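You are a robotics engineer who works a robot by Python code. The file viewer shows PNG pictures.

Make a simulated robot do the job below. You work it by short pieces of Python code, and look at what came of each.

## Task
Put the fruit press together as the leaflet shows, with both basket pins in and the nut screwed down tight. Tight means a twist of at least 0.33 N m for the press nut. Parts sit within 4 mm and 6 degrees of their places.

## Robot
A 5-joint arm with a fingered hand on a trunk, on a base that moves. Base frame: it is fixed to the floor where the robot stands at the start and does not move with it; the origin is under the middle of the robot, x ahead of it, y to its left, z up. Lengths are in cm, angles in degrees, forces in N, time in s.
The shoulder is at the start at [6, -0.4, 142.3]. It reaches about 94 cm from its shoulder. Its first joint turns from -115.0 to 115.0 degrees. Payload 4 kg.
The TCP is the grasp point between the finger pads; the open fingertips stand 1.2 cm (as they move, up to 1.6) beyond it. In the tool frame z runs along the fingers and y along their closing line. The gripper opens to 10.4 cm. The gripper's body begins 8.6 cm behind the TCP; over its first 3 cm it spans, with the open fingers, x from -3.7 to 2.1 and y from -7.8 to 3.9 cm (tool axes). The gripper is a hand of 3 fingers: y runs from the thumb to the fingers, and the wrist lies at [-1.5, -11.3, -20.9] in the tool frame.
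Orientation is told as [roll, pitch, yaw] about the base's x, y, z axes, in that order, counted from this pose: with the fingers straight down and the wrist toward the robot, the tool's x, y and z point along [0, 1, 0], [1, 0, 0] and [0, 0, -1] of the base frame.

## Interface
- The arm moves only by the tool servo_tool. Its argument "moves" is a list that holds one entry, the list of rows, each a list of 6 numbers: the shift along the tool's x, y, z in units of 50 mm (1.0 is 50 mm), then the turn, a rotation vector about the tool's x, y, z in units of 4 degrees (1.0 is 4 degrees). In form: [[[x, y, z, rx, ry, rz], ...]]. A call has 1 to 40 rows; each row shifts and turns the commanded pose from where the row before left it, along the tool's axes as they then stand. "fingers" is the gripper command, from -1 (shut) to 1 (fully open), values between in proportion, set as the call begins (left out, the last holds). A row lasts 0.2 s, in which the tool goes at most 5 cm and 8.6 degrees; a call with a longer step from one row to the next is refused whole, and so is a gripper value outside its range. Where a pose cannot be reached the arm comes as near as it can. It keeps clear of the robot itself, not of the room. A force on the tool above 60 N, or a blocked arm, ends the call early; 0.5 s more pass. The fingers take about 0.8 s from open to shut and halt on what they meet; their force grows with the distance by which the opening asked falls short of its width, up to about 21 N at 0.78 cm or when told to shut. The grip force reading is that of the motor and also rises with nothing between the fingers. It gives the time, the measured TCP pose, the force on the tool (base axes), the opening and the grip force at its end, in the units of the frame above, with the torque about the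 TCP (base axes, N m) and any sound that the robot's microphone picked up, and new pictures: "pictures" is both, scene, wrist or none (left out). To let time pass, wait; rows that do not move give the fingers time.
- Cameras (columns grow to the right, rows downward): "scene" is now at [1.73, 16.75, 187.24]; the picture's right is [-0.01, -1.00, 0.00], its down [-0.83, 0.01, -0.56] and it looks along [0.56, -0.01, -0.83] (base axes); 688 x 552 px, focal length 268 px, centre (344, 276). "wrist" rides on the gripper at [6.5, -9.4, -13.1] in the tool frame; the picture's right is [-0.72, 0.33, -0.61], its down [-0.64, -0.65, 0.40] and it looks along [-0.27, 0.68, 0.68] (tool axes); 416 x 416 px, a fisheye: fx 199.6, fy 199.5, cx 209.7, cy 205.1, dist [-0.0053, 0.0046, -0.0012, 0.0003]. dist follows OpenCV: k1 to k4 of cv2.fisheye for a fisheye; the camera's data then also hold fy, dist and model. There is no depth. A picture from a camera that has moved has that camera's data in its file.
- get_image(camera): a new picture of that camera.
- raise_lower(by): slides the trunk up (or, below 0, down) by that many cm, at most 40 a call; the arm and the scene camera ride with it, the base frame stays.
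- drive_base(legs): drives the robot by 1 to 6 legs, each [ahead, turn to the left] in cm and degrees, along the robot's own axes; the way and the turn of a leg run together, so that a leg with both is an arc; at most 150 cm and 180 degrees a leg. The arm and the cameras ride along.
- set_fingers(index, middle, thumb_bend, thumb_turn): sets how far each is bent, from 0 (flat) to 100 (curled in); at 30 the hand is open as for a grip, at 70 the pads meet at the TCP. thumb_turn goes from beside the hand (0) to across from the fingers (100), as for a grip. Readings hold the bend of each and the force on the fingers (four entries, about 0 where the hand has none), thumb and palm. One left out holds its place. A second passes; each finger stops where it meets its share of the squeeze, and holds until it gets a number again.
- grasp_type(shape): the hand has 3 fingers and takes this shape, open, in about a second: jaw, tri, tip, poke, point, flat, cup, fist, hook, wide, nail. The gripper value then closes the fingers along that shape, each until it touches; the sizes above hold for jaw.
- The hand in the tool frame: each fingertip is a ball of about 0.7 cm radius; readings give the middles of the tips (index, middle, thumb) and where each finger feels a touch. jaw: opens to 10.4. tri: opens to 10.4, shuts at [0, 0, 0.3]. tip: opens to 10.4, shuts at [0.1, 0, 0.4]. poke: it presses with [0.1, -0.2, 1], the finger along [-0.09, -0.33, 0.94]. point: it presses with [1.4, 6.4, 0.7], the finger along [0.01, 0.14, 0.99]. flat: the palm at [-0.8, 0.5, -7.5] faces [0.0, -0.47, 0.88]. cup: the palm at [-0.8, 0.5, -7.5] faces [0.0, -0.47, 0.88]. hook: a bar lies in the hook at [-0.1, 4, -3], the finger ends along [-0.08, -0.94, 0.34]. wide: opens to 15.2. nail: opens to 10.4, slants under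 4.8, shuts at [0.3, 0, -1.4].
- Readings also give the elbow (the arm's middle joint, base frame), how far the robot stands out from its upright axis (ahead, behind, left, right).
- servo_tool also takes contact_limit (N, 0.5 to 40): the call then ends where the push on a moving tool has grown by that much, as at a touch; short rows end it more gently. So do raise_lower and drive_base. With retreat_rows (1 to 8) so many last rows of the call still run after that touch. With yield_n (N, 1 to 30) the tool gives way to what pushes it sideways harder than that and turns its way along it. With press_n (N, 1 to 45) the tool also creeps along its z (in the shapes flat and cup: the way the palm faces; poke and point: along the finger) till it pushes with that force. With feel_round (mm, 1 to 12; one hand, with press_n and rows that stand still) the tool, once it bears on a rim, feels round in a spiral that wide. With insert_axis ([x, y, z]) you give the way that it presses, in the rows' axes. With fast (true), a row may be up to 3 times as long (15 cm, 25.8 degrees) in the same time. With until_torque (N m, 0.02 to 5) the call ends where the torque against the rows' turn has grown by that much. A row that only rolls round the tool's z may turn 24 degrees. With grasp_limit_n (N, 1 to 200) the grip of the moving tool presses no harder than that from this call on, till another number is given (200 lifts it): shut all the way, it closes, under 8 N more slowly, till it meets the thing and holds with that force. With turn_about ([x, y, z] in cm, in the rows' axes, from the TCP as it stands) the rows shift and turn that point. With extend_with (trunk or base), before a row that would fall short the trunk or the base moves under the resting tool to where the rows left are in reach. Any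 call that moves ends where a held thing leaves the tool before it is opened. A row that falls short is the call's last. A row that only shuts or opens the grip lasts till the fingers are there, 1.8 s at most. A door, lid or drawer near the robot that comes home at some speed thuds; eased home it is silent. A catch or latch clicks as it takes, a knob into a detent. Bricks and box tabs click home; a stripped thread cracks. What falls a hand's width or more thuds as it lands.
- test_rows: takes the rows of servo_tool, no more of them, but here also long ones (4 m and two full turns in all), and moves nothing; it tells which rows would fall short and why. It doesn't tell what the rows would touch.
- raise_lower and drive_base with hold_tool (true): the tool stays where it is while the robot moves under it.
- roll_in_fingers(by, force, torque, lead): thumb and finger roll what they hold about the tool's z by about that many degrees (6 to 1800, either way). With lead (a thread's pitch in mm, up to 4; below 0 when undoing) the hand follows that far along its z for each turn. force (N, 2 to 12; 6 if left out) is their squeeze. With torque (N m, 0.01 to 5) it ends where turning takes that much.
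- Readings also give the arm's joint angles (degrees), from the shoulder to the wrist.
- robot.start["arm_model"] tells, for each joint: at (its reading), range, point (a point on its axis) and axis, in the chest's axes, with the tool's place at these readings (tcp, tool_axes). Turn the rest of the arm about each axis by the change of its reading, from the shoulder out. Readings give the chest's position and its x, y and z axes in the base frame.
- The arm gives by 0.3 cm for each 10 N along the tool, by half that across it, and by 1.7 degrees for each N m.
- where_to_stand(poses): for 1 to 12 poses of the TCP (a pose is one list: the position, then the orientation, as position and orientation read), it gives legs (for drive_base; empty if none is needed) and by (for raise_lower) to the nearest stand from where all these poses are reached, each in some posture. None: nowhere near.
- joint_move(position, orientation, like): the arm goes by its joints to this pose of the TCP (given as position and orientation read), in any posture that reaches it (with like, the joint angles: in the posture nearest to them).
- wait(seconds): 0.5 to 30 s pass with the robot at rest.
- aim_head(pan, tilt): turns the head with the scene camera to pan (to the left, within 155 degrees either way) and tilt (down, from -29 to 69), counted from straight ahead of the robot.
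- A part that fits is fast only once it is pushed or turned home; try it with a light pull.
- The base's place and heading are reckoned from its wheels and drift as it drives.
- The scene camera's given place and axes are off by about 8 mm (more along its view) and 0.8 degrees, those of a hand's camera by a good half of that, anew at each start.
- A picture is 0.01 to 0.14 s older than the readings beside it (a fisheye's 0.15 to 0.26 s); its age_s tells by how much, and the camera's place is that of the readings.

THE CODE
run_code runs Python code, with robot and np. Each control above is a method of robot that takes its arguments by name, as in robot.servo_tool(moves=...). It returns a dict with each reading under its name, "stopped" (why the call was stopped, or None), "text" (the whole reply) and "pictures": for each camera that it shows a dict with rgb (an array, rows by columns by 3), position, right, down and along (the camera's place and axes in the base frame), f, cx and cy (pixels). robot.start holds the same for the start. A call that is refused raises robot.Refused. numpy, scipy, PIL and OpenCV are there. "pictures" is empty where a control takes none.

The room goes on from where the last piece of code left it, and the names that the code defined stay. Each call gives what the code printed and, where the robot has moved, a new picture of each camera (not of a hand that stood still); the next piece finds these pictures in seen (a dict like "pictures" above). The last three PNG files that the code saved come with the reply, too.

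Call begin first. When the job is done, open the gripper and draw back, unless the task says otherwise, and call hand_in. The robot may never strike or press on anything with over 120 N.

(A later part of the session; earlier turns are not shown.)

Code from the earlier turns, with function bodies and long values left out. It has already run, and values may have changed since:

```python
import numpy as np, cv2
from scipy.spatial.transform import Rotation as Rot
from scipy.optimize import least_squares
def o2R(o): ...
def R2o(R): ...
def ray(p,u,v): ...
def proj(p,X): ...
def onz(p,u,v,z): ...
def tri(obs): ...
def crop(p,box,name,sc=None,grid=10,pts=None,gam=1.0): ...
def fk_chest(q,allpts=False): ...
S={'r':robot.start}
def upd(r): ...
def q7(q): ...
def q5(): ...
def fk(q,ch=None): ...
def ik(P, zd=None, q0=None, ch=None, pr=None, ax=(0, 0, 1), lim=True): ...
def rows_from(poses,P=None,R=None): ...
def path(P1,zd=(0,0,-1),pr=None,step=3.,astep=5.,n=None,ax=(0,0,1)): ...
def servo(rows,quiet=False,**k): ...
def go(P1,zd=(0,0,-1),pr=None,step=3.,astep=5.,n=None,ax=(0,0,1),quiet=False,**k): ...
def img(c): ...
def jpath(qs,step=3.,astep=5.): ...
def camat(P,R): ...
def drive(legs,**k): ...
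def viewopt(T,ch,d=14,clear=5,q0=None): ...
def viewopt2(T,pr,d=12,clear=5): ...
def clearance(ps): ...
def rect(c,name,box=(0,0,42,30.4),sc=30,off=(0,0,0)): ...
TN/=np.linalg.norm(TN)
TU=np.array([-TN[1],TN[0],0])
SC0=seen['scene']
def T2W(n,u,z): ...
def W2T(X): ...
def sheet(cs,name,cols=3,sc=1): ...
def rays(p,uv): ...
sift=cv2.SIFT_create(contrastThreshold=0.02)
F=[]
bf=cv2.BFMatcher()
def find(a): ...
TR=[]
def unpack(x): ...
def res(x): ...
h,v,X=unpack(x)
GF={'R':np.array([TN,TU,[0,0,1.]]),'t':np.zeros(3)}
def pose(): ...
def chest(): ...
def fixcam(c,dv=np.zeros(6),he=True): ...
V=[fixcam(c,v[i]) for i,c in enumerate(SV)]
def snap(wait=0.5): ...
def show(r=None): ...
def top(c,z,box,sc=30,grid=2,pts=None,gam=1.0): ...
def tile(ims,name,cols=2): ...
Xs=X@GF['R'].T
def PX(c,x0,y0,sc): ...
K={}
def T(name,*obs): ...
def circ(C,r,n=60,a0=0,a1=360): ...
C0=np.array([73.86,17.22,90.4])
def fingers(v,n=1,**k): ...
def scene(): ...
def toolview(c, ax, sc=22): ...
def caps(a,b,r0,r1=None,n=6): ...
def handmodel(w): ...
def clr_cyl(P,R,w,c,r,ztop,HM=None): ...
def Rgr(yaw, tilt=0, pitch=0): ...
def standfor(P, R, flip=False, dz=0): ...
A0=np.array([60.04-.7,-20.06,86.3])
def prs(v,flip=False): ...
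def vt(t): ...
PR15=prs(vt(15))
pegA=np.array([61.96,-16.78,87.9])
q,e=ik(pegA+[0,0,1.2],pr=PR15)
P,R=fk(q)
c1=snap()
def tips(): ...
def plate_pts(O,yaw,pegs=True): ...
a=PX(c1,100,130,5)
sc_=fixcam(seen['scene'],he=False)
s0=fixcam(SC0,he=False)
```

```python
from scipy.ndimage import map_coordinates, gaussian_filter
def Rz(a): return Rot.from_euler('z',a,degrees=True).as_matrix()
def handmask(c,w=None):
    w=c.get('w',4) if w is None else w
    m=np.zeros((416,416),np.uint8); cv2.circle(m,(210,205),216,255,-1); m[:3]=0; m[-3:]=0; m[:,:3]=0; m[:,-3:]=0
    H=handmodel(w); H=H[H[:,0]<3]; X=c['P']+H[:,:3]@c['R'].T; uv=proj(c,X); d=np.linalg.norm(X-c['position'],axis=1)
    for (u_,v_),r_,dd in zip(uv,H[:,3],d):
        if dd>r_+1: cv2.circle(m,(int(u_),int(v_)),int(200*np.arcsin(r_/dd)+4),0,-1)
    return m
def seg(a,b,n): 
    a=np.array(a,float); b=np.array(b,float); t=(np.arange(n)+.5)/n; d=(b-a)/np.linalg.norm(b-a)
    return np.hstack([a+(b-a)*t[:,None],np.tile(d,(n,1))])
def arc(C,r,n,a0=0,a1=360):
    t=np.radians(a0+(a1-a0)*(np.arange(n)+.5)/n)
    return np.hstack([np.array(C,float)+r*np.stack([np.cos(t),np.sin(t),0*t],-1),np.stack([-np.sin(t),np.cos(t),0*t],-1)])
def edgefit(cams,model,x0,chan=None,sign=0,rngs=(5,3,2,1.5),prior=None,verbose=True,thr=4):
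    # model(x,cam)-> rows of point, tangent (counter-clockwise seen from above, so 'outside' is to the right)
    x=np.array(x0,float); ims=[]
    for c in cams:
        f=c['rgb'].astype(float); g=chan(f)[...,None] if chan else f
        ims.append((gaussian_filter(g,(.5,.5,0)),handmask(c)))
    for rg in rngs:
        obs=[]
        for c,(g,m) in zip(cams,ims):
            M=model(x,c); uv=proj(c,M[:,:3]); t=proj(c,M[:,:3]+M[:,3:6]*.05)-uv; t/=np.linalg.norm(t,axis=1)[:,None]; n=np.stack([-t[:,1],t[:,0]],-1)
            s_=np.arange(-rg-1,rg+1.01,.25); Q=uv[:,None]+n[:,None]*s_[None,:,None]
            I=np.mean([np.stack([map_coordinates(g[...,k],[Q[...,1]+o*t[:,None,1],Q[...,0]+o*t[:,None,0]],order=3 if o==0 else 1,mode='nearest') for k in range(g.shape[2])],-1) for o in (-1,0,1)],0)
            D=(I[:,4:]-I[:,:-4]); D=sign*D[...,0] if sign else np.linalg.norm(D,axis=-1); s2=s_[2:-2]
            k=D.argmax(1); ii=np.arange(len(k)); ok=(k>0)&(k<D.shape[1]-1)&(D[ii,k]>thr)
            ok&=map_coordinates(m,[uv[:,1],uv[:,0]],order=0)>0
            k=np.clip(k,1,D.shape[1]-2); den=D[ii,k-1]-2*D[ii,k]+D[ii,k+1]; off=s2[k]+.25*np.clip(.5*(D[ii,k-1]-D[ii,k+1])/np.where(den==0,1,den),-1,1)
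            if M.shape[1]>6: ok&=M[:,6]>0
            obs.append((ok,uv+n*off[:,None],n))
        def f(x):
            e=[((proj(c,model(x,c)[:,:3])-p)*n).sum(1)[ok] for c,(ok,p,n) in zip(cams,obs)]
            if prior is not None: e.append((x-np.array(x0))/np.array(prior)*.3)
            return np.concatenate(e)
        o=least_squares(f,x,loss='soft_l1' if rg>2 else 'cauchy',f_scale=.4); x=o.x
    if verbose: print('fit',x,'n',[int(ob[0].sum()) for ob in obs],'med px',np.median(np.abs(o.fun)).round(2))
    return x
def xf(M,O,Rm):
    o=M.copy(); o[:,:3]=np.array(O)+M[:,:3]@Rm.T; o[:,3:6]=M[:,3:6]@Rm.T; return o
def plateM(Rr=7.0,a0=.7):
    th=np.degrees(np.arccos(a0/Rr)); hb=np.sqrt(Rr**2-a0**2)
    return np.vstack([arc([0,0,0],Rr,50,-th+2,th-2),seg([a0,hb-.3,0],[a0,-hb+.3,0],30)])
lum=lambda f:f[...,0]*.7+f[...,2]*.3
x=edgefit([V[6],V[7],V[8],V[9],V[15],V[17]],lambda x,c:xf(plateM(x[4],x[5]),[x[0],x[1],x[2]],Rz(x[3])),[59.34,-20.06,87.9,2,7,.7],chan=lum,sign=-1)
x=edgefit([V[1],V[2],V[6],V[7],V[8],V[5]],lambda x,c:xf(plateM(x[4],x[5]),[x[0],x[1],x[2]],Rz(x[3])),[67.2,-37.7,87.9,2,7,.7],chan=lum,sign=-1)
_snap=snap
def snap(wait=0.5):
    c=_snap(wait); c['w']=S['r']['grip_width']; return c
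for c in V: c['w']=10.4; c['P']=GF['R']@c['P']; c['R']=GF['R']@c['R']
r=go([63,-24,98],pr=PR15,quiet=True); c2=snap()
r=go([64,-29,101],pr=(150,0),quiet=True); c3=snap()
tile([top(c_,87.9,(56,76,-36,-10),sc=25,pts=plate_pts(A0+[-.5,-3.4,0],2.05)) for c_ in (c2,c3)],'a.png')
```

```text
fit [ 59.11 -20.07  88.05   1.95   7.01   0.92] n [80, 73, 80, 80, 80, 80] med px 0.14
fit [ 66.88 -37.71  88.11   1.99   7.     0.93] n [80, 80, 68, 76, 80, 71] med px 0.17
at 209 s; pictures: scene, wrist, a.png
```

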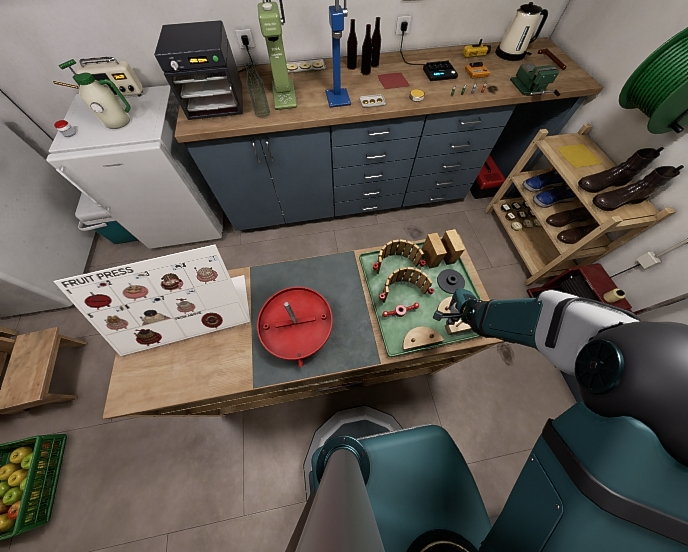

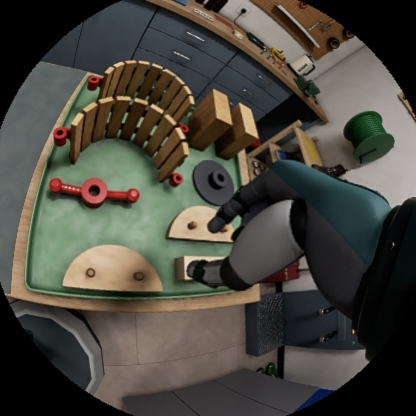

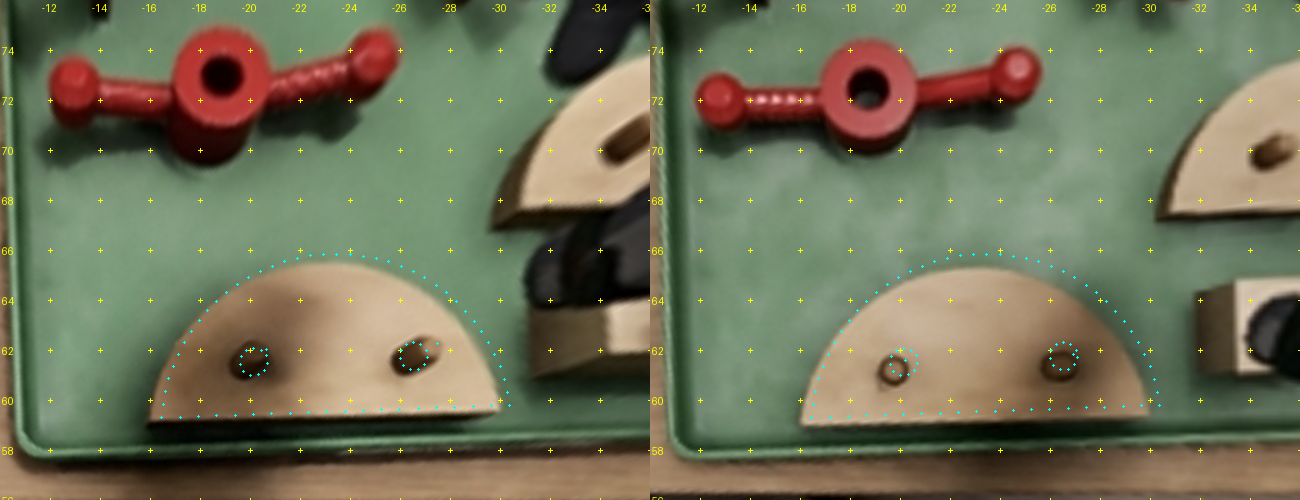

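```python
PM=plateM(7.0,.92)
def fitplate(cams,x0,z,**k): return edgefit(cams,lambda x,c:xf(PM,[x[0],x[1],z],Rz(x[2])),x0,chan=lum,sign=-1,**k)
for cs in ([c2],[c3],[c1],[c2,c3]): xa=fitplate(cs,[58.4,-23.1,2],88.08)
def plate_pts(O,yaw):
    L=list(PM[::2,:3])+list(circ([3.0,3.2,0],.55,12))+list(circ([3.0,-3.2,0],.55,12))+[[3.0,3.2,1.3],[3.0,-3.2,1.3]]
    return np.array(O)+np.array(L)@Rz(yaw).T
OA=np.array([xa[0],xa[1],88.08]); pegA=OA+Rz(xa[2])@[3.0,3.2,0]; print(pegA)
def tcp_for(center,R,zt=.35): return np.array(center)-R[:,2]*zt
q,e=ik(pegA+[0,0,1.2],pr=PR15); Rg=fk(q)[1]
Pg=tcp_for(pegA+[0,0,.7],Rg)
r=go(Pg+[0,0,8],pr=PR15,quiet=True); r=go(Pg+[0,0,2],pr=PR15,step=1.2); c4=snap()
x4=fitplate([c4],xa,88.08)
crop(c4,(120,170,280,330),'a.png',pts=proj(c4,np.vstack([tips(),plate_pts(OA,xa[2])])),gam=.8); print(tips())
tile([top(V[6],88.08,(56,70,-30,-10),sc=35,pts=plate_pts([59.11,-20.07,88.08],1.95)),top(c3,88.08,(56,70,-33,-13),sc=35,pts=plate_pts(OA,xa[2]))],'b.png')
```

```text
fit [ 58.39 -22.95   1.48] n [80] med px 0.1
fit [ 58.23 -23.     1.4 ] n [80] med px 0.12
fit [ 58.46 -23.08   1.46] n [61] med px 0.14
fit [ 58.36 -22.96   1.39] n [80, 80] med px 0.36
[ 61.28 -19.69  88.08]
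t 212.2 P [ 61.46 -19.63  91.08] o [-15.    0.1  -1.8] F [ 0.5 -0.1 -0.4] M [-0.03 -0.01 -0.02] w 3.16 gf 0.0 ff [0.0, 0.0, 0.0, 0.0, 0.1, 0.0] q [-69.8  57.6 124.5 -41.5 -24. ] stop None
fit [ 58.51 -23.02   1.3 ] n [46] med px 0.14
[[ 63.86 -19.78  90.73]
 [ 61.05 -19.24  95.95]
 [ 58.93 -19.62  90.88]]
at 213 s; pictures: scene, wrist, a.png, b.png
```

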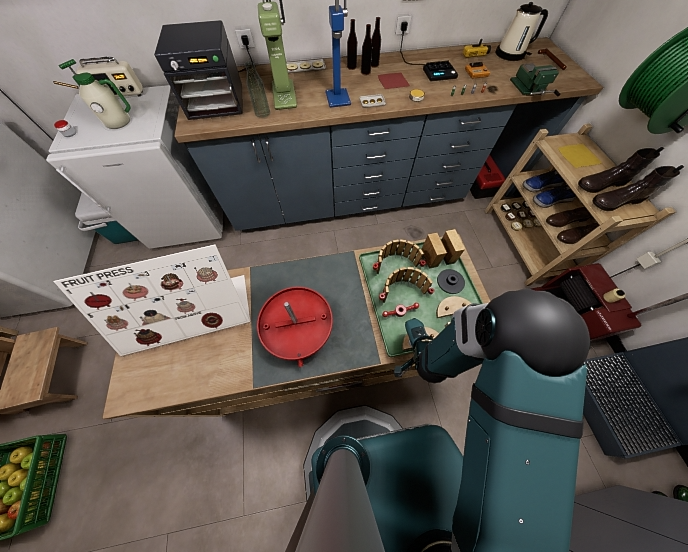

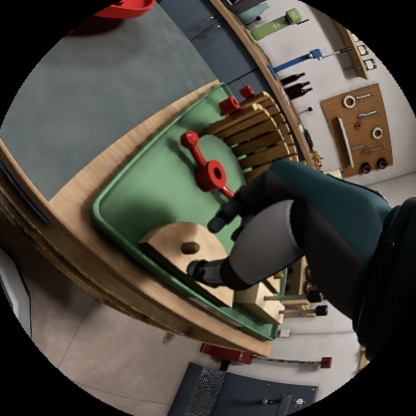

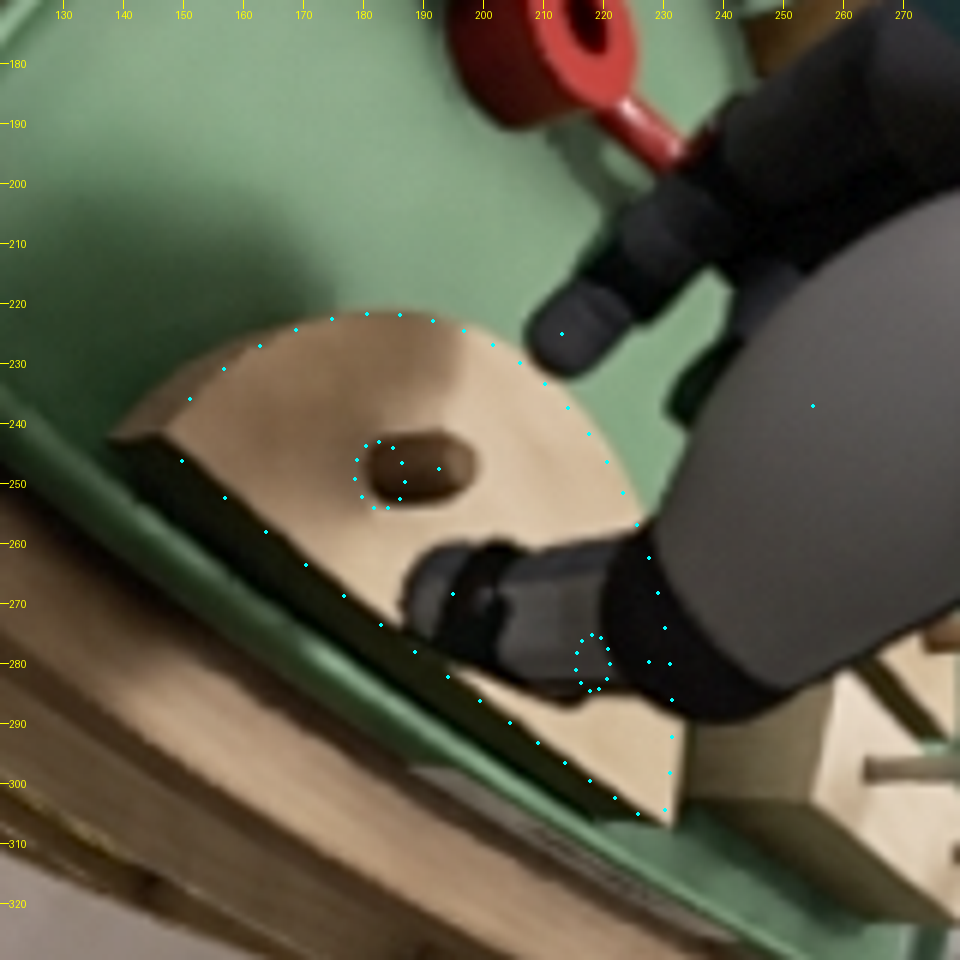

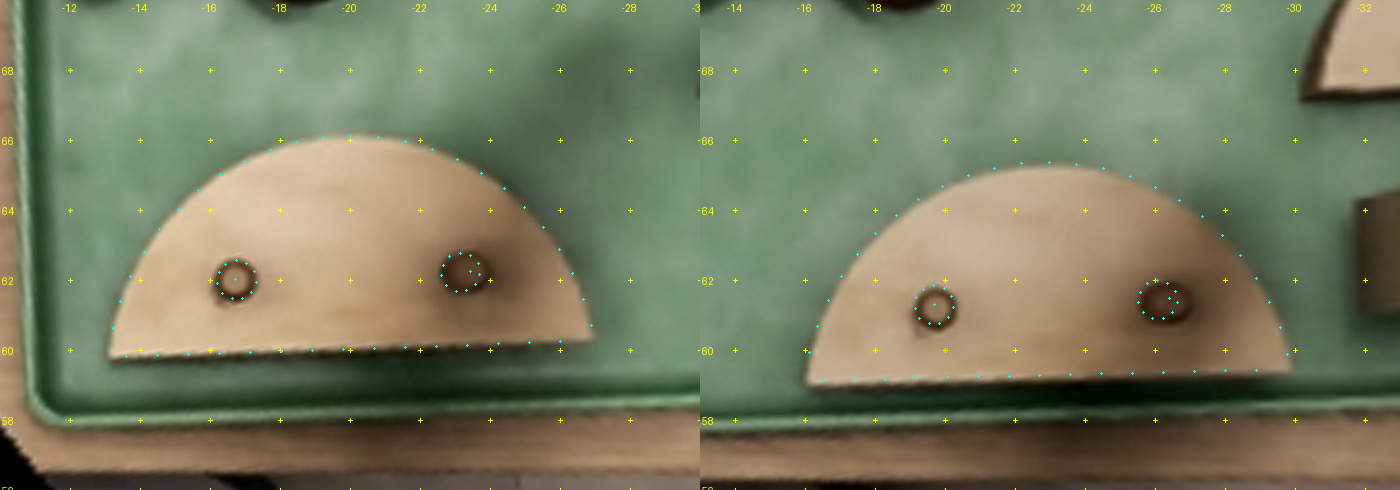

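```python
def rel(d,n=1,still=0,quiet=False,**k):
    # shift by d (bench axes) keeping pitch sum and roll, from the commanded pose
    P,R=pose(); q=q5(); P0,R0_=fk(q); pr=(q[1]+q[2]+q[3],q[4]); out=[]; d=np.array(d,float)
    for i in range(1,n+1):
        q,e=ik(P0+d*i/n,pr=pr,q0=q); out.append((P0+d*i/n,fk(q)[1]))
    return servo(rows_from(out,P0,R0_)+[[0]*6]*still,quiet=quiet,**k)
r=fingers(-0.55)
r=rel([0,-.05,-2.6],n=13,contact_limit=2.5); print(tips())
```

```text
t 216.4 P [ 61.32 -19.56  89.6 ] o [-15.    0.1  -1.6] F [-0.5 -0.6 -0.1] M [ 0.02 -0.02 -0.02] w 2.24 gf 0.2 ff [0.1, 0.0, 0.0, 0.0, 0.0, 0.0] q [-69.9  60.4 122.8 -42.7 -23.9] stop stopped in row 10: the force on the tool changed by as much as was asked; the commanded pose now lies on the row's line, as far along as the tool got
   | stopped in row 10: the force on the tool changed by as much as was asked; the commanded pose now lies on the row's line, as far along as the tool got
[[ 63.18 -19.71  89.26]
 [ 60.94 -19.27  94.38]
 [ 59.44 -19.6   89.32]]
at 216 s; pictures: scene, wrist
```

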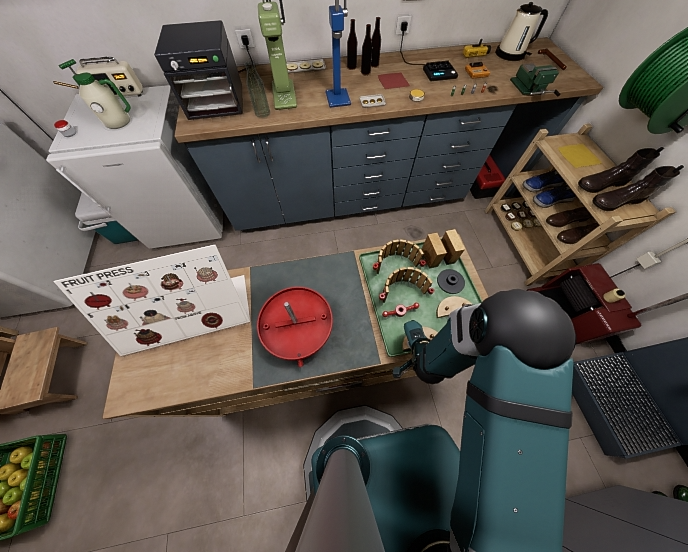

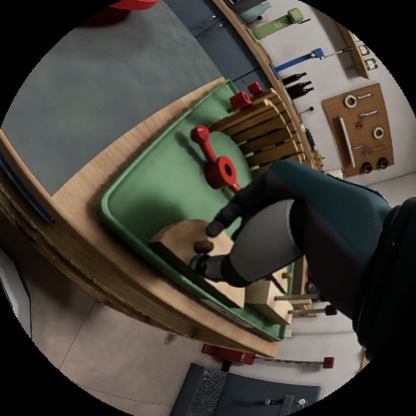

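```python
r=rel([0.05,-.08,-0.3],n=2,still=3); print(r.get('mean force'),tips())
r=fingers(-1,n=3); show(); print(r['fingertips'])
c5=snap(); 
r=rel([0,0,2],n=4,still=3); print(r.get('mean force'),r['fingertips'])
c6=snap(1.0)
for c_,nm in ((c5,'a.png'),(c6,'b.png')):
    dP=c_['P']-c5['P']
    crop(c_,(120,170,280,330),nm,pts=proj(c_,plate_pts(np.array([x4[0],x4[1],88.08])+dP,x4[2])),gam=.7)
```

```text
t 217.8 P [ 61.37 -19.67  89.43] o [-15.   -0.2  -1.7] F [-0.5  0.6  7. ] M [-0.03 -0.11  0.04] w 2.24 gf 0.0 ff [6.1, 0.1, 0.1, 0.0, 0.0, 0.0] q [-69.8  60.6 122.7 -43.  -23.9] stop None
   | mean force: [-0.55, 0.59, 5.64]
   | touch: [[0.31, 1.98, 1.21], -, -]
[-0.55, 0.59, 5.64] [[ 63.23 -19.82  89.1 ]
 [ 60.97 -19.37  94.21]
 [ 59.29 -19.71  89.13]]
t 218.9 P [ 61.62 -19.79  89.64] o [-15.1  -0.3  -1.7] F [ 0.9 -0.9  6.1] M [ 0.04 -0.11 -0.02] w 0.92 gf 11.0 ff [6.5, 0.1, 0.1, 0.1, 0.0, 0.0] q [-69.8  60.5 122.6 -43.  -23.9] stop None
   | mean force: [0.59, 0.8, 6.89]
   | touch: [[0.43, 1.13, 1.2], -, -]
[[0.08, 0.75, 0.45], [-0.93, -0.38, -4.81], [0.03, -1.88, 0.38]]
t 221.1 P [ 61.55 -19.62  91.3 ] o [-15.    0.   -1.7] F [-1.   0.7 -0.2] M [0.03 0.02 0.01] w 0.59 gf 21.0 ff [19.0, 0.0, 0.0, 0.0, 18.6, 0.0] q [-69.9  57.4 124.5 -41.3 -23.8] stop None
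   | mean force: [0.23, 0.31, -0.68]
   | touch: [[0.24, 0.03, 0.26], -, [0.11, -1.13, 0.23]]
[0.23, 0.31, -0.68] [[0.15, 0.49, 0.38], [-0.87, -0.33, -5.79], [0.05, -1.46, 0.16]]
at 222 s; pictures: scene, wrist, a.png, b.png
```

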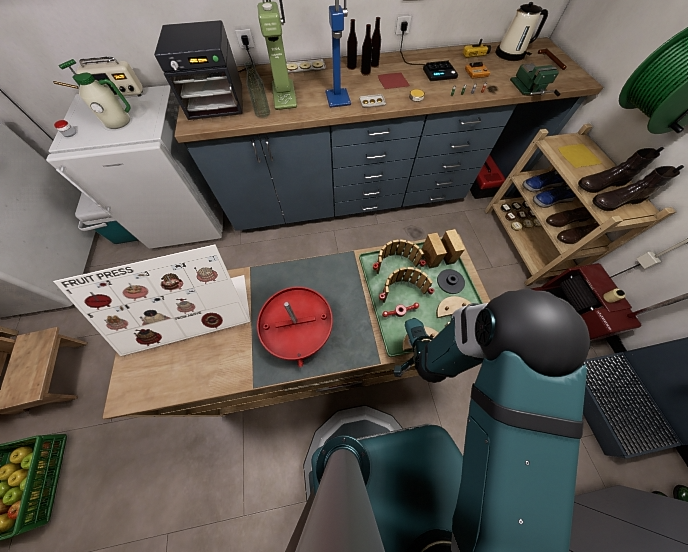

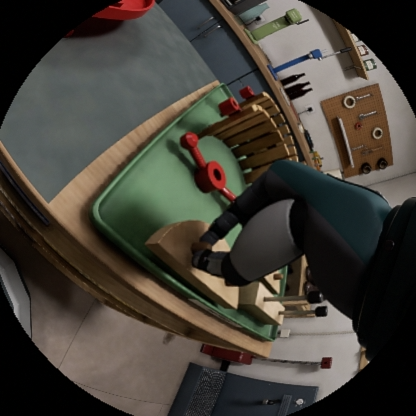

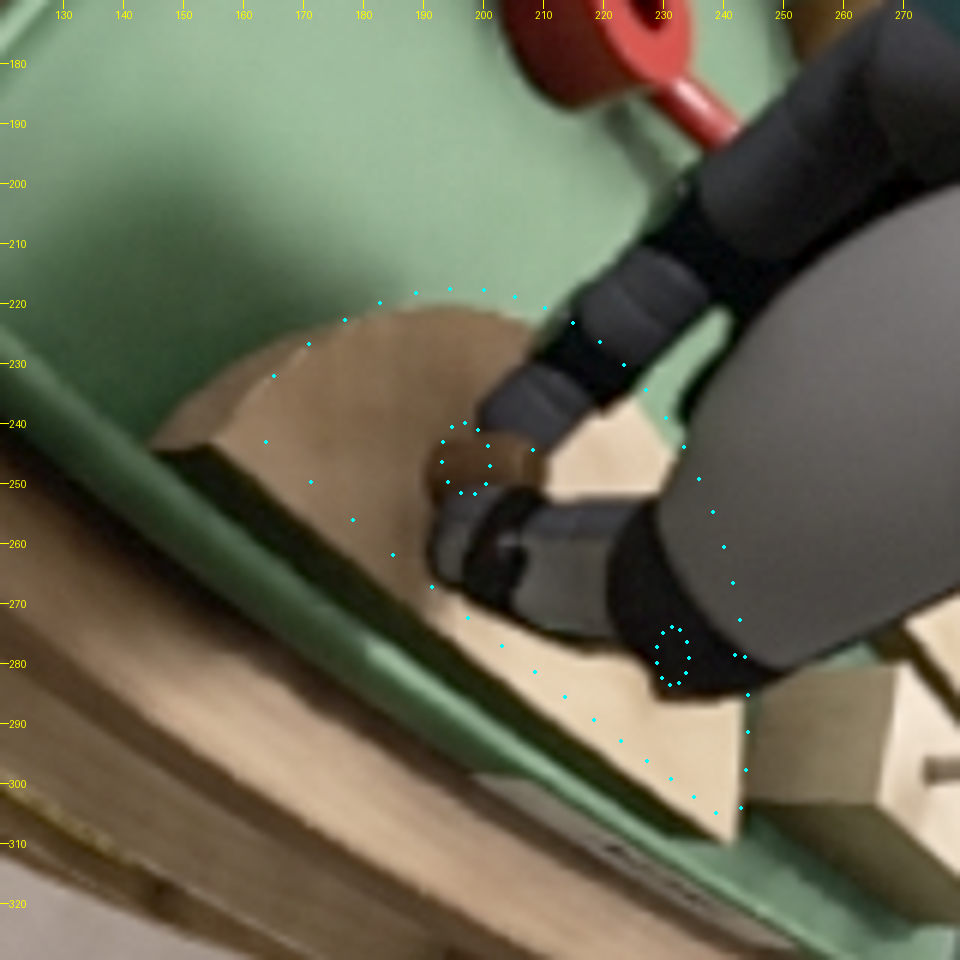

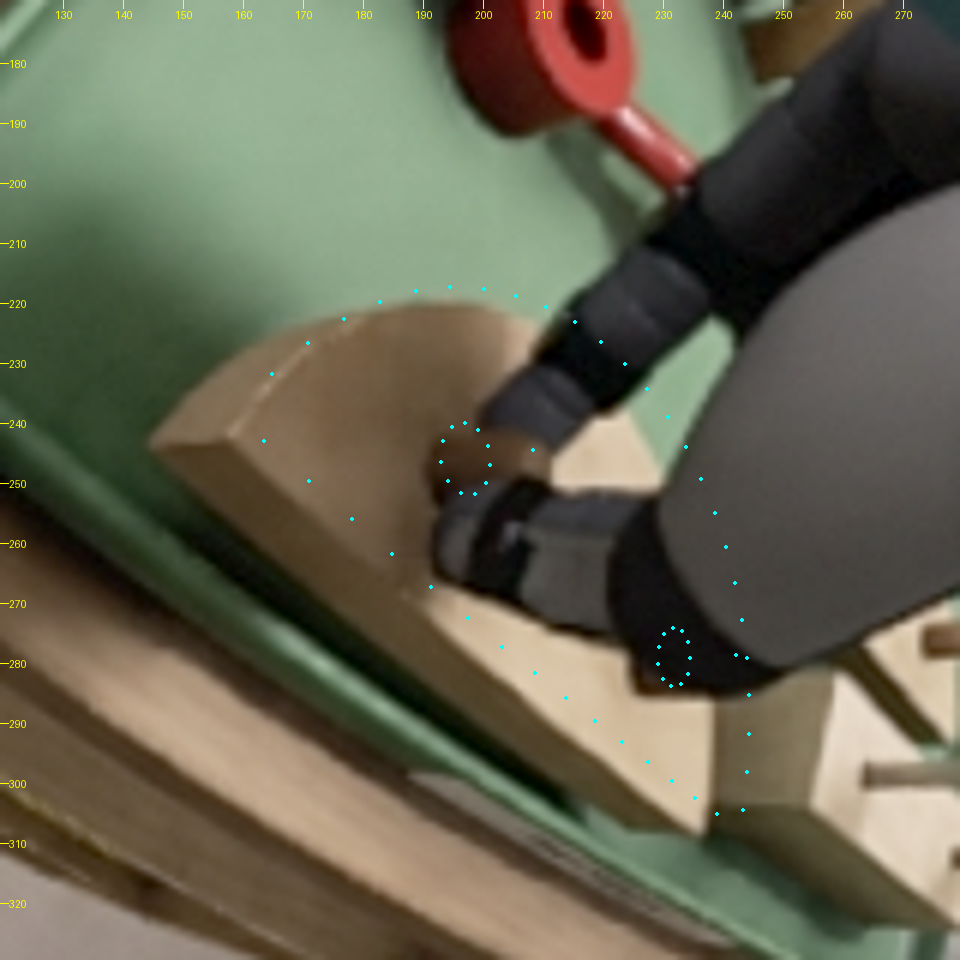

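```python
c7=snap(10.0); show(); print(S['r']['fingertips'])
def Rrpy(r_,p_,y_): return Rot.from_euler('xyz',[r_,p_,y_],degrees=True).as_matrix()
PMfull=np.vstack([PM,seg([.92,6.6,-1.6],[.92,-6.6,-1.6],20),arc([0,0,-1.6],7,10,45,80)])
def fitplate6(c,x0,pri=(.5,.5,.3,8,8,8)):
    # x: left peg foot, roll, pitch, yaw
    return edgefit([c],lambda x,c:xf(PMfull,x[:3]-Rrpy(*x[3:])@[3,3.2,0],Rrpy(*x[3:])),x0,prior=pri,rngs=(4,3,2,1.5))
for c_,nm in ((c6,'a.png'),(c7,'b.png')):
    x=fitplate6(c_,[*(c_['P']+[-.5,-.1,-1.3]),3,0,1.3]); print(x[:3]-c_['P'])
    crop(c_,(120,170,280,330),nm,pts=proj(c_,xf(PMfull,x[:3]-Rrpy(*x[3:])@[3,3.2,0],Rrpy(*x[3:]))[:,:3]),gam=.7)
```

```text
t 232.1 P [ 61.54 -19.63  91.29] o [-15.    0.   -1.7] F [-0.4  0.3 -0.7] M [0.   0.05 0.  ] w 0.53 gf 20.5 ff [18.2, 0.1, 0.0, 0.0, 18.4, 0.0] q [-69.9  57.4 124.5 -41.3 -23.8] stop None
   | mean force: [0.03, 0.03, -0.86]
   | touch: [[0.28, 0.16, 0.39], -, [0.13, -0.93, 0.2]]
[[0.06, 0.4, 0.44], [-0.89, -0.2, -5.9], [0.05, -1.46, 0.16]]
fit [ 60.89 -19.39  90.1    5.11   2.8    2.9 ] n [79] med px 0.11
[-0.65  0.24 -1.19]
fit [ 60.89 -19.31  90.18   5.66   3.14   1.24] n [75] med px 0.09
[-0.66  0.32 -1.11]
at 232 s; pictures: scene, wrist, a.png, b.png
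```

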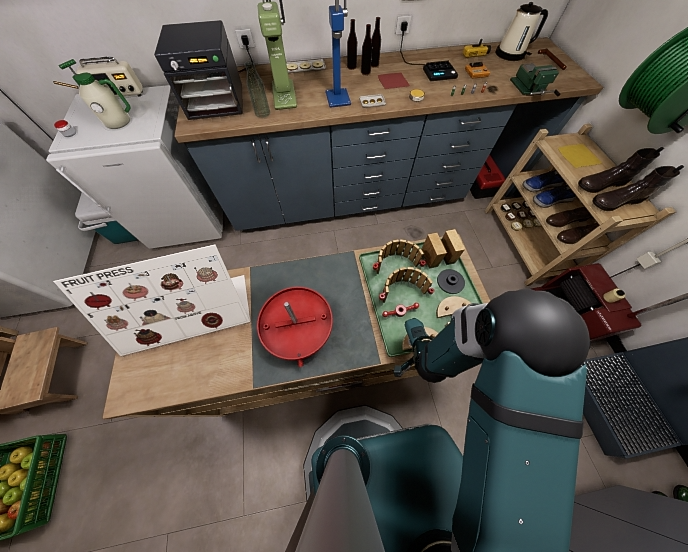

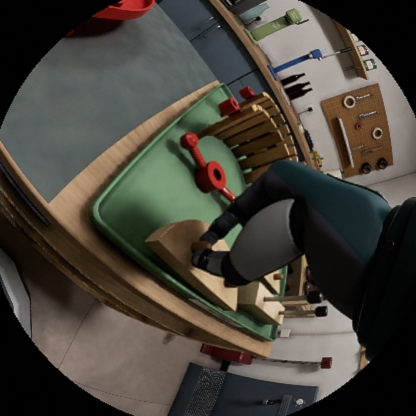

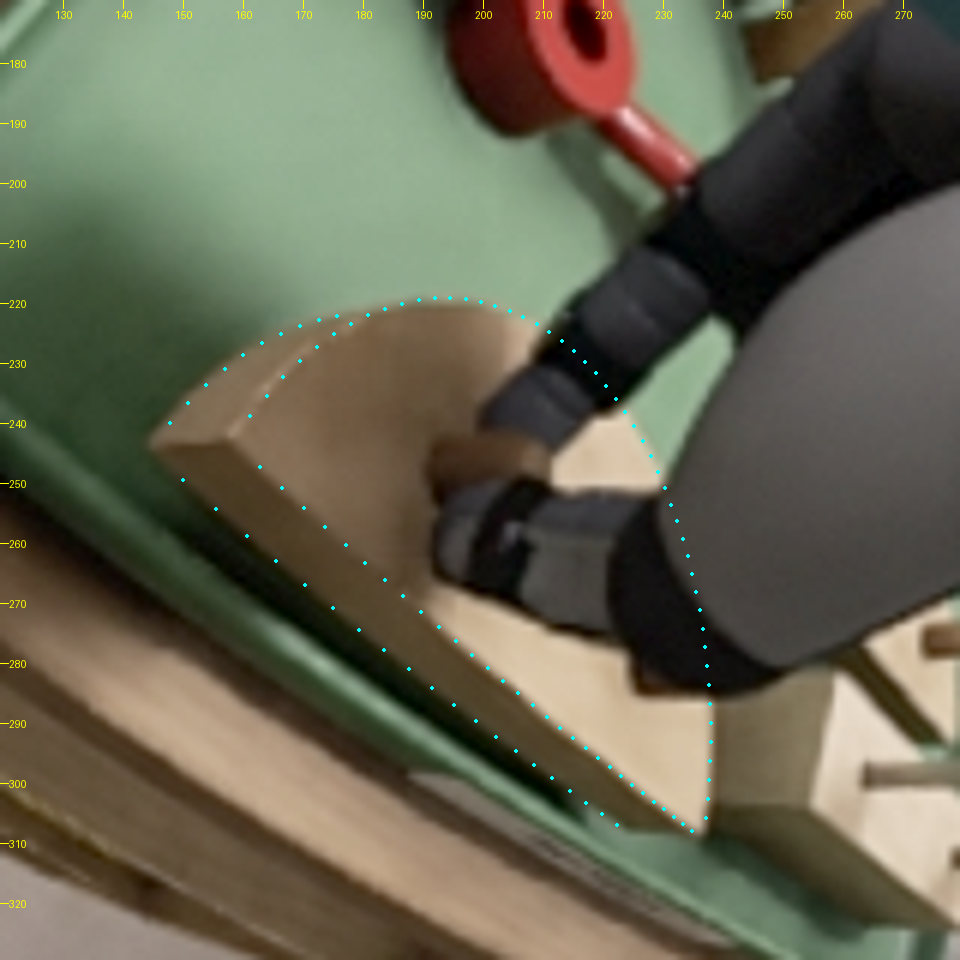

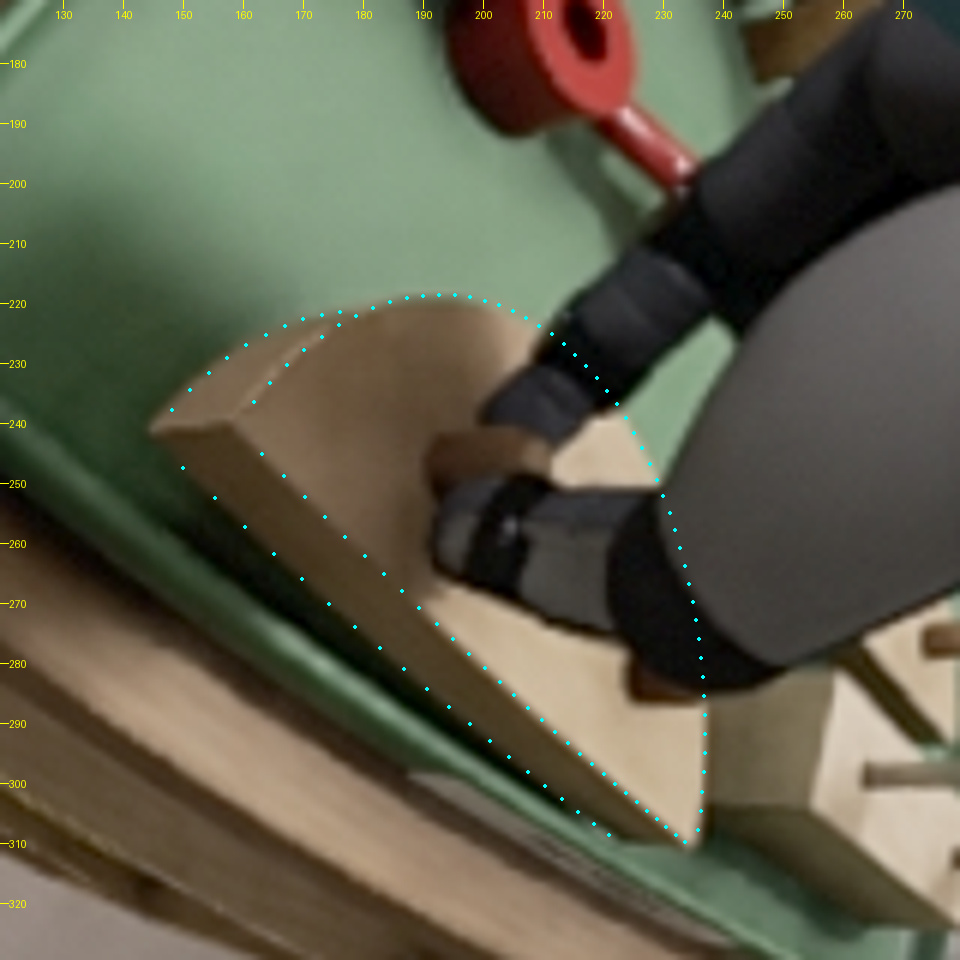

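```python
P,R=pose(); Rplace=Rz(-1.2)@R
xs,e=standfor(C0+[3.6,3.0,3.0],Rplace); print(xs,e)
r=rel([0,0,9],n=6,quiet=True)
r=drive([[float(xs[5]),0]])
c8=snap(); print(S['r']['fingertips'])
def sockpts(C,yaw):
    L=[*circ([0,9.4,1.4],.9,14),*circ([0,-9.4,1.4],.9,14),[0,9.4,1.4],[0,-9.4,1.4],*circ([0,0,16.15],.55,10),*circ([0,0,1.5],12,70),*seg([.64,6.45,.85],[.64,-6.45,.85],14)[:,:3],*seg([-.64,6.45,.85],[-.64,-6.45,.85],14)[:,:3]]
    return np.array(C)+np.array(L)@Rz(yaw).T
crop(c8,(60,20,340,300),'a.png',pts=proj(c8,sockpts(C0,0)),gam=.8)
crop(V[12],(65,40,225,180),'b.png',sc=7,pts=proj(V[12],sockpts(C0,0)))
```

```text
[-68.57  63.03  91.85 -14.41 -24.   -47.25] 0.0
t 236.7 P [ 61.76  28.06 100.21] o [-14.8  -0.1  -1.4] F [-0.1 -0.1 -0.7] M [0.03 0.   0.  ] w 0.53 gf 20.8 ff [18.1, 0.0, 0.1, 0.0, 18.5, 0.0] q [-70.   40.8 132.  -32.3 -23.8] stop None
   | touch: [[0.17, 0.24, 0.3], -, [0.11, -0.94, 0.17]]
base [4.46, 53.15, -73.2] out [28.6, 28.6, 46.8, 32.6]
[[0.06, 0.4, 0.44], [-0.89, -0.2, -5.9], [0.05, -1.46, 0.16]]
at 237 s; pictures: scene, wrist, a.png, b.png
```

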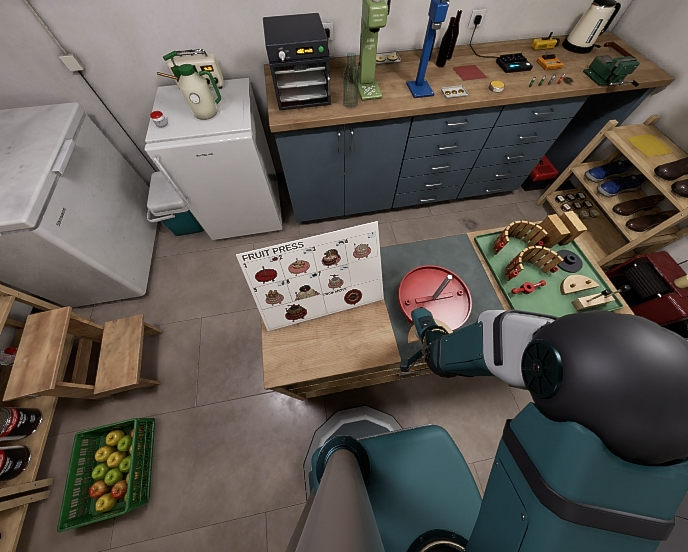

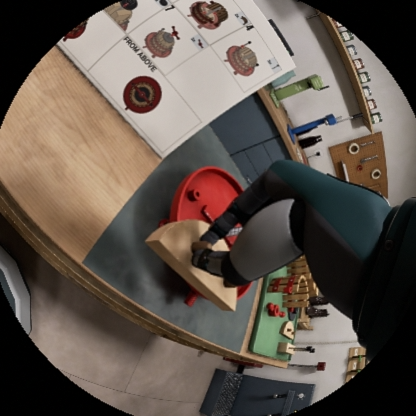

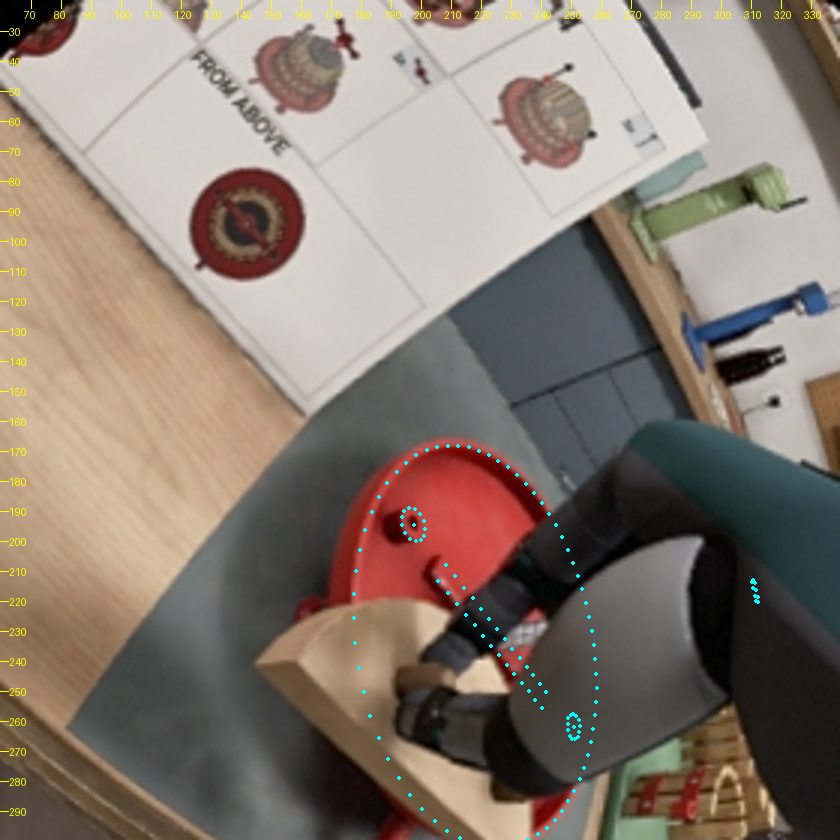

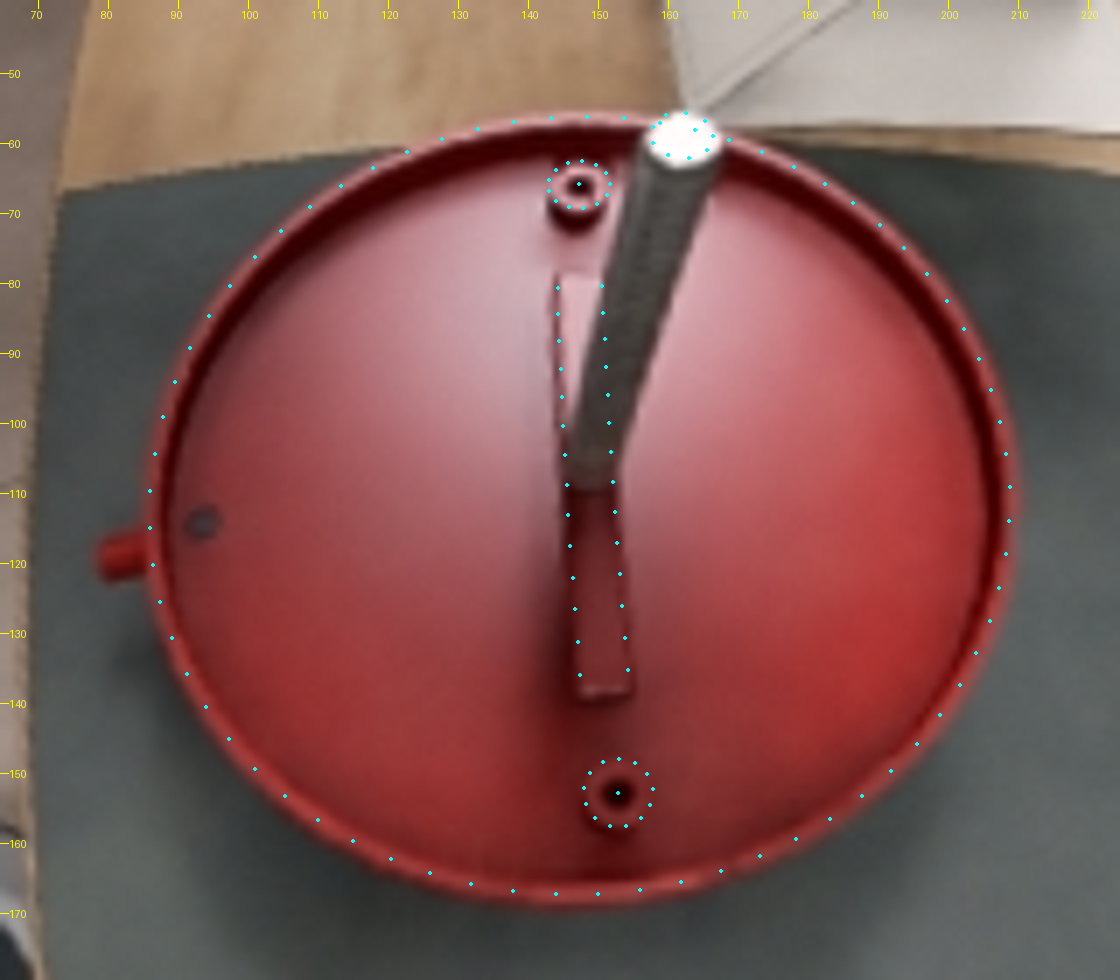

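```python
red=lambda f:(f[...,0]-f[...,1])/(f[...,0]+f[...,1]+30)*200
def rimM(C,c,r1,z1,r2,z2,occl=None):
    M=arc([C[0],C[1],z1],r1,90); nn=np.stack([M[:,4],-M[:,3]],-1); d=c['position'][:2]-M[:,:2]; f=(d*nn).sum(1)
    M2=arc([C[0],C[1],z2],r2,90)
    return np.vstack([np.c_[M,f<0],np.c_[M2,f>6]])
xr=edgefit([V[10],V[11],V[12],V[13],V[14],V[15],V[16],V[17],c1],lambda x,c:rimM(x,c,*x[2:]),[73.86,17.22,12.1,91.9,12.1,90],chan=red,sign=-1,thr=8)
RIM=xr[2:].copy()
MAPX=X@np.array([TN,TU,[0,0,1.]]).T if X.shape[0]==len(TR) else None
print(MAPX is None)
if MAPX is None: MAPX=Xs
md=[];mi=[]
for k,t in enumerate(TR):
    for i,uv in t[1]:
        a_=np.abs(F[i][0]-uv).sum(1).argmin(); md.append(F[i][1][a_]); mi.append(k)
md=np.array(md); mi=np.array(mi)
def siftmatch(c,rad=12):
    g=cv2.resize(cv2.cvtColor(c['rgb'],cv2.COLOR_RGB2GRAY),None,fx=2,fy=2,interpolation=cv2.INTER_CUBIC)
    kp,de=sift.detectAndCompute(g,cv2.resize(handmask(c),None,fx=2,fy=2,interpolation=cv2.INTER_NEAREST))
    uv=(np.array([k.pt for k in kp])+.25)/2-.5; pu=proj(c,MAPX); out=[]
    for m in bf.match(de,md):
        k=mi[m.trainIdx]
        if m.distance<230 and np.linalg.norm(pu[k]-uv[m.queryIdx])<rad: out.append((k,*uv[m.queryIdx]))
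    return np.array(out)
def shifted(c,x,about):
    o=dict(c); Rm=Rz(x[2]); o['position']=about+Rm@(c['position']-about)+[x[0],x[1],0]
    for k in ('right','down','along'): o[k]=Rm@c[k]
    if 'P' in c: o['P']=about+Rm@(c['P']-about)+[x[0],x[1],0]; o['R']=Rm@c['R']
    return o
def siftfix(cs,about):
    ms=[siftmatch(c) for c in cs]
    f=lambda x:np.concatenate([(proj(shifted(c,x,about),MAPX[m[:,0].astype(int)])-m[:,1:]).ravel() for c,m in zip(cs,ms) if len(m)]+[x/[3,3,3]])
    o=least_squares(f,np.zeros(3),loss='soft_l1',f_scale=1); o=least_squares(f,o.x,loss='cauchy',f_scale=.5)
    near=sum((np.linalg.norm(MAPX[m[:,0].astype(int)]-c['position'],axis=1)<60).sum() for c,m in zip(cs,ms) if len(m))
    print('sift',o.x,'n',[len(m) for m in ms],'near',near,'med',np.median(np.abs(o.fun)).round(2)); return o.x
def fitpress(cs,C=None,**k): return edgefit(cs,lambda x,c:rimM(x,c,*RIM),(C0 if C is None else C)[:2],chan=red,sign=-1,thr=8,**k)
def applyfix(x,about):
    Rm=Rz(x[2]); GF['t']=about+Rm@(GF['t']-about)+[x[0],x[1],0]; GF['R']=Rm@GF['R']
siftfix([c8],C0); fitpress([c8])
r=go([66,20,112],pr=PR15,step=2.5,quiet=True); r=go([79,16,112],pr=PR15,step=2.5); c9=snap()
siftfix([c9],C0); fitpress([c9]); print(S['r']['fingertips'])
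```

```text
fit [73.8  17.11 11.71 92.05 11.96 90.04] n [43, 24, 55, 71, 74, 45, 80, 34, 24] med px 0.28
False
sift [-0.12  0.42 -0.54] n [48] near 0 med 0.75
fit [73.9  17.41] n [34] med px 0.15
t 240.6 P [ 78.97  16.14 112.12] o [-14.9   0.   -6.3] F [ 0.   0.4 -0.9] M [ 0.02 -0.01  0.  ] w 0.48 gf 20.8 ff [19.2, 0.0, 0.1, 0.0, 19.5, 0.0] q [-65.3  42.5  91.9   6.1 -23.8] stop None
   | touch: [[0.16, 0.27, 0.41], -, [0.26, -1.01, 0.19]]
sift [-0.32 -0.01 -0.37] n [123] near 8 med 0.49
fit [73.97 17.39] n [89] med px 0.18
[[0.1, 0.6, 0.4], [-0.89, -0.2, -5.9], [-0.02, -1.4, 0.22]]
at 241 s; pictures: scene, wrist
```

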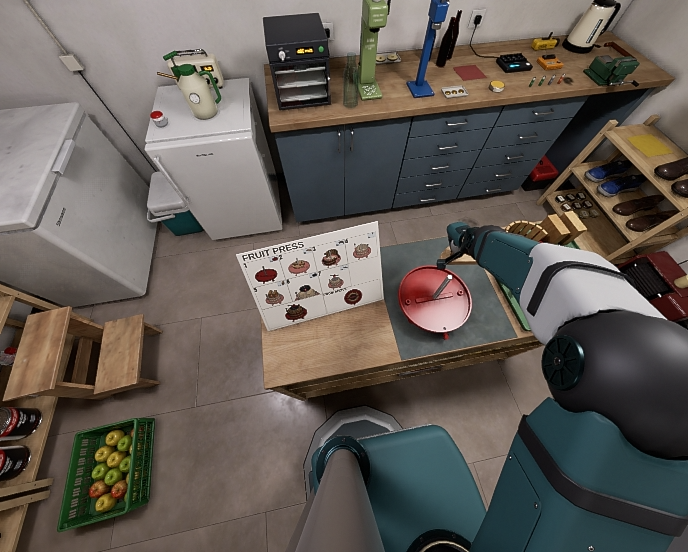

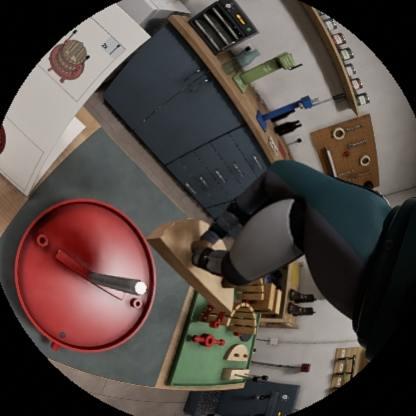

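```python
RC=xr[:2].copy()
def reloc(cs,press=True):
    x=siftfix(cs,C0)
    if press:
        c2_=[shifted(c,[0,0,x[2]],C0) for c in cs]; xp=fitpress(c2_); x=np.array([*(RC-xp),x[2]])
    applyfix(x,C0); print('fix',x); return [shifted(c,x,C0) for c in cs]
c9,=reloc([c9])
crop(c9,(10,190,170,360),'a.png',pts=proj(c9,sockpts(C0,0)),gam=.8)
x=fitplate6(c9,[*(c9['P']+[-.6,.3,-1.15]),5.5,3,-4]); print(x[:3]-c9['P'])
crop(c9,(120,170,280,330),'b.png',pts=proj(c9,xf(PMfull,x[:3]-Rrpy(*x[3:])@[3,3.2,0],Rrpy(*x[3:]))[:,:3]),gam=.7)
```

```text
sift [-0.32 -0.01 -0.37] n [123] near 8 med 0.49
fit [73.98 17.39] n [89] med px 0.18
fix [-0.18 -0.28 -0.37]
fit [ 78.49  16.25 110.86   6.5    4.3   -5.67] n [81] med px 0.14
[-0.3   0.42 -1.24]
at 241 s; pictures: a.png, b.png
```

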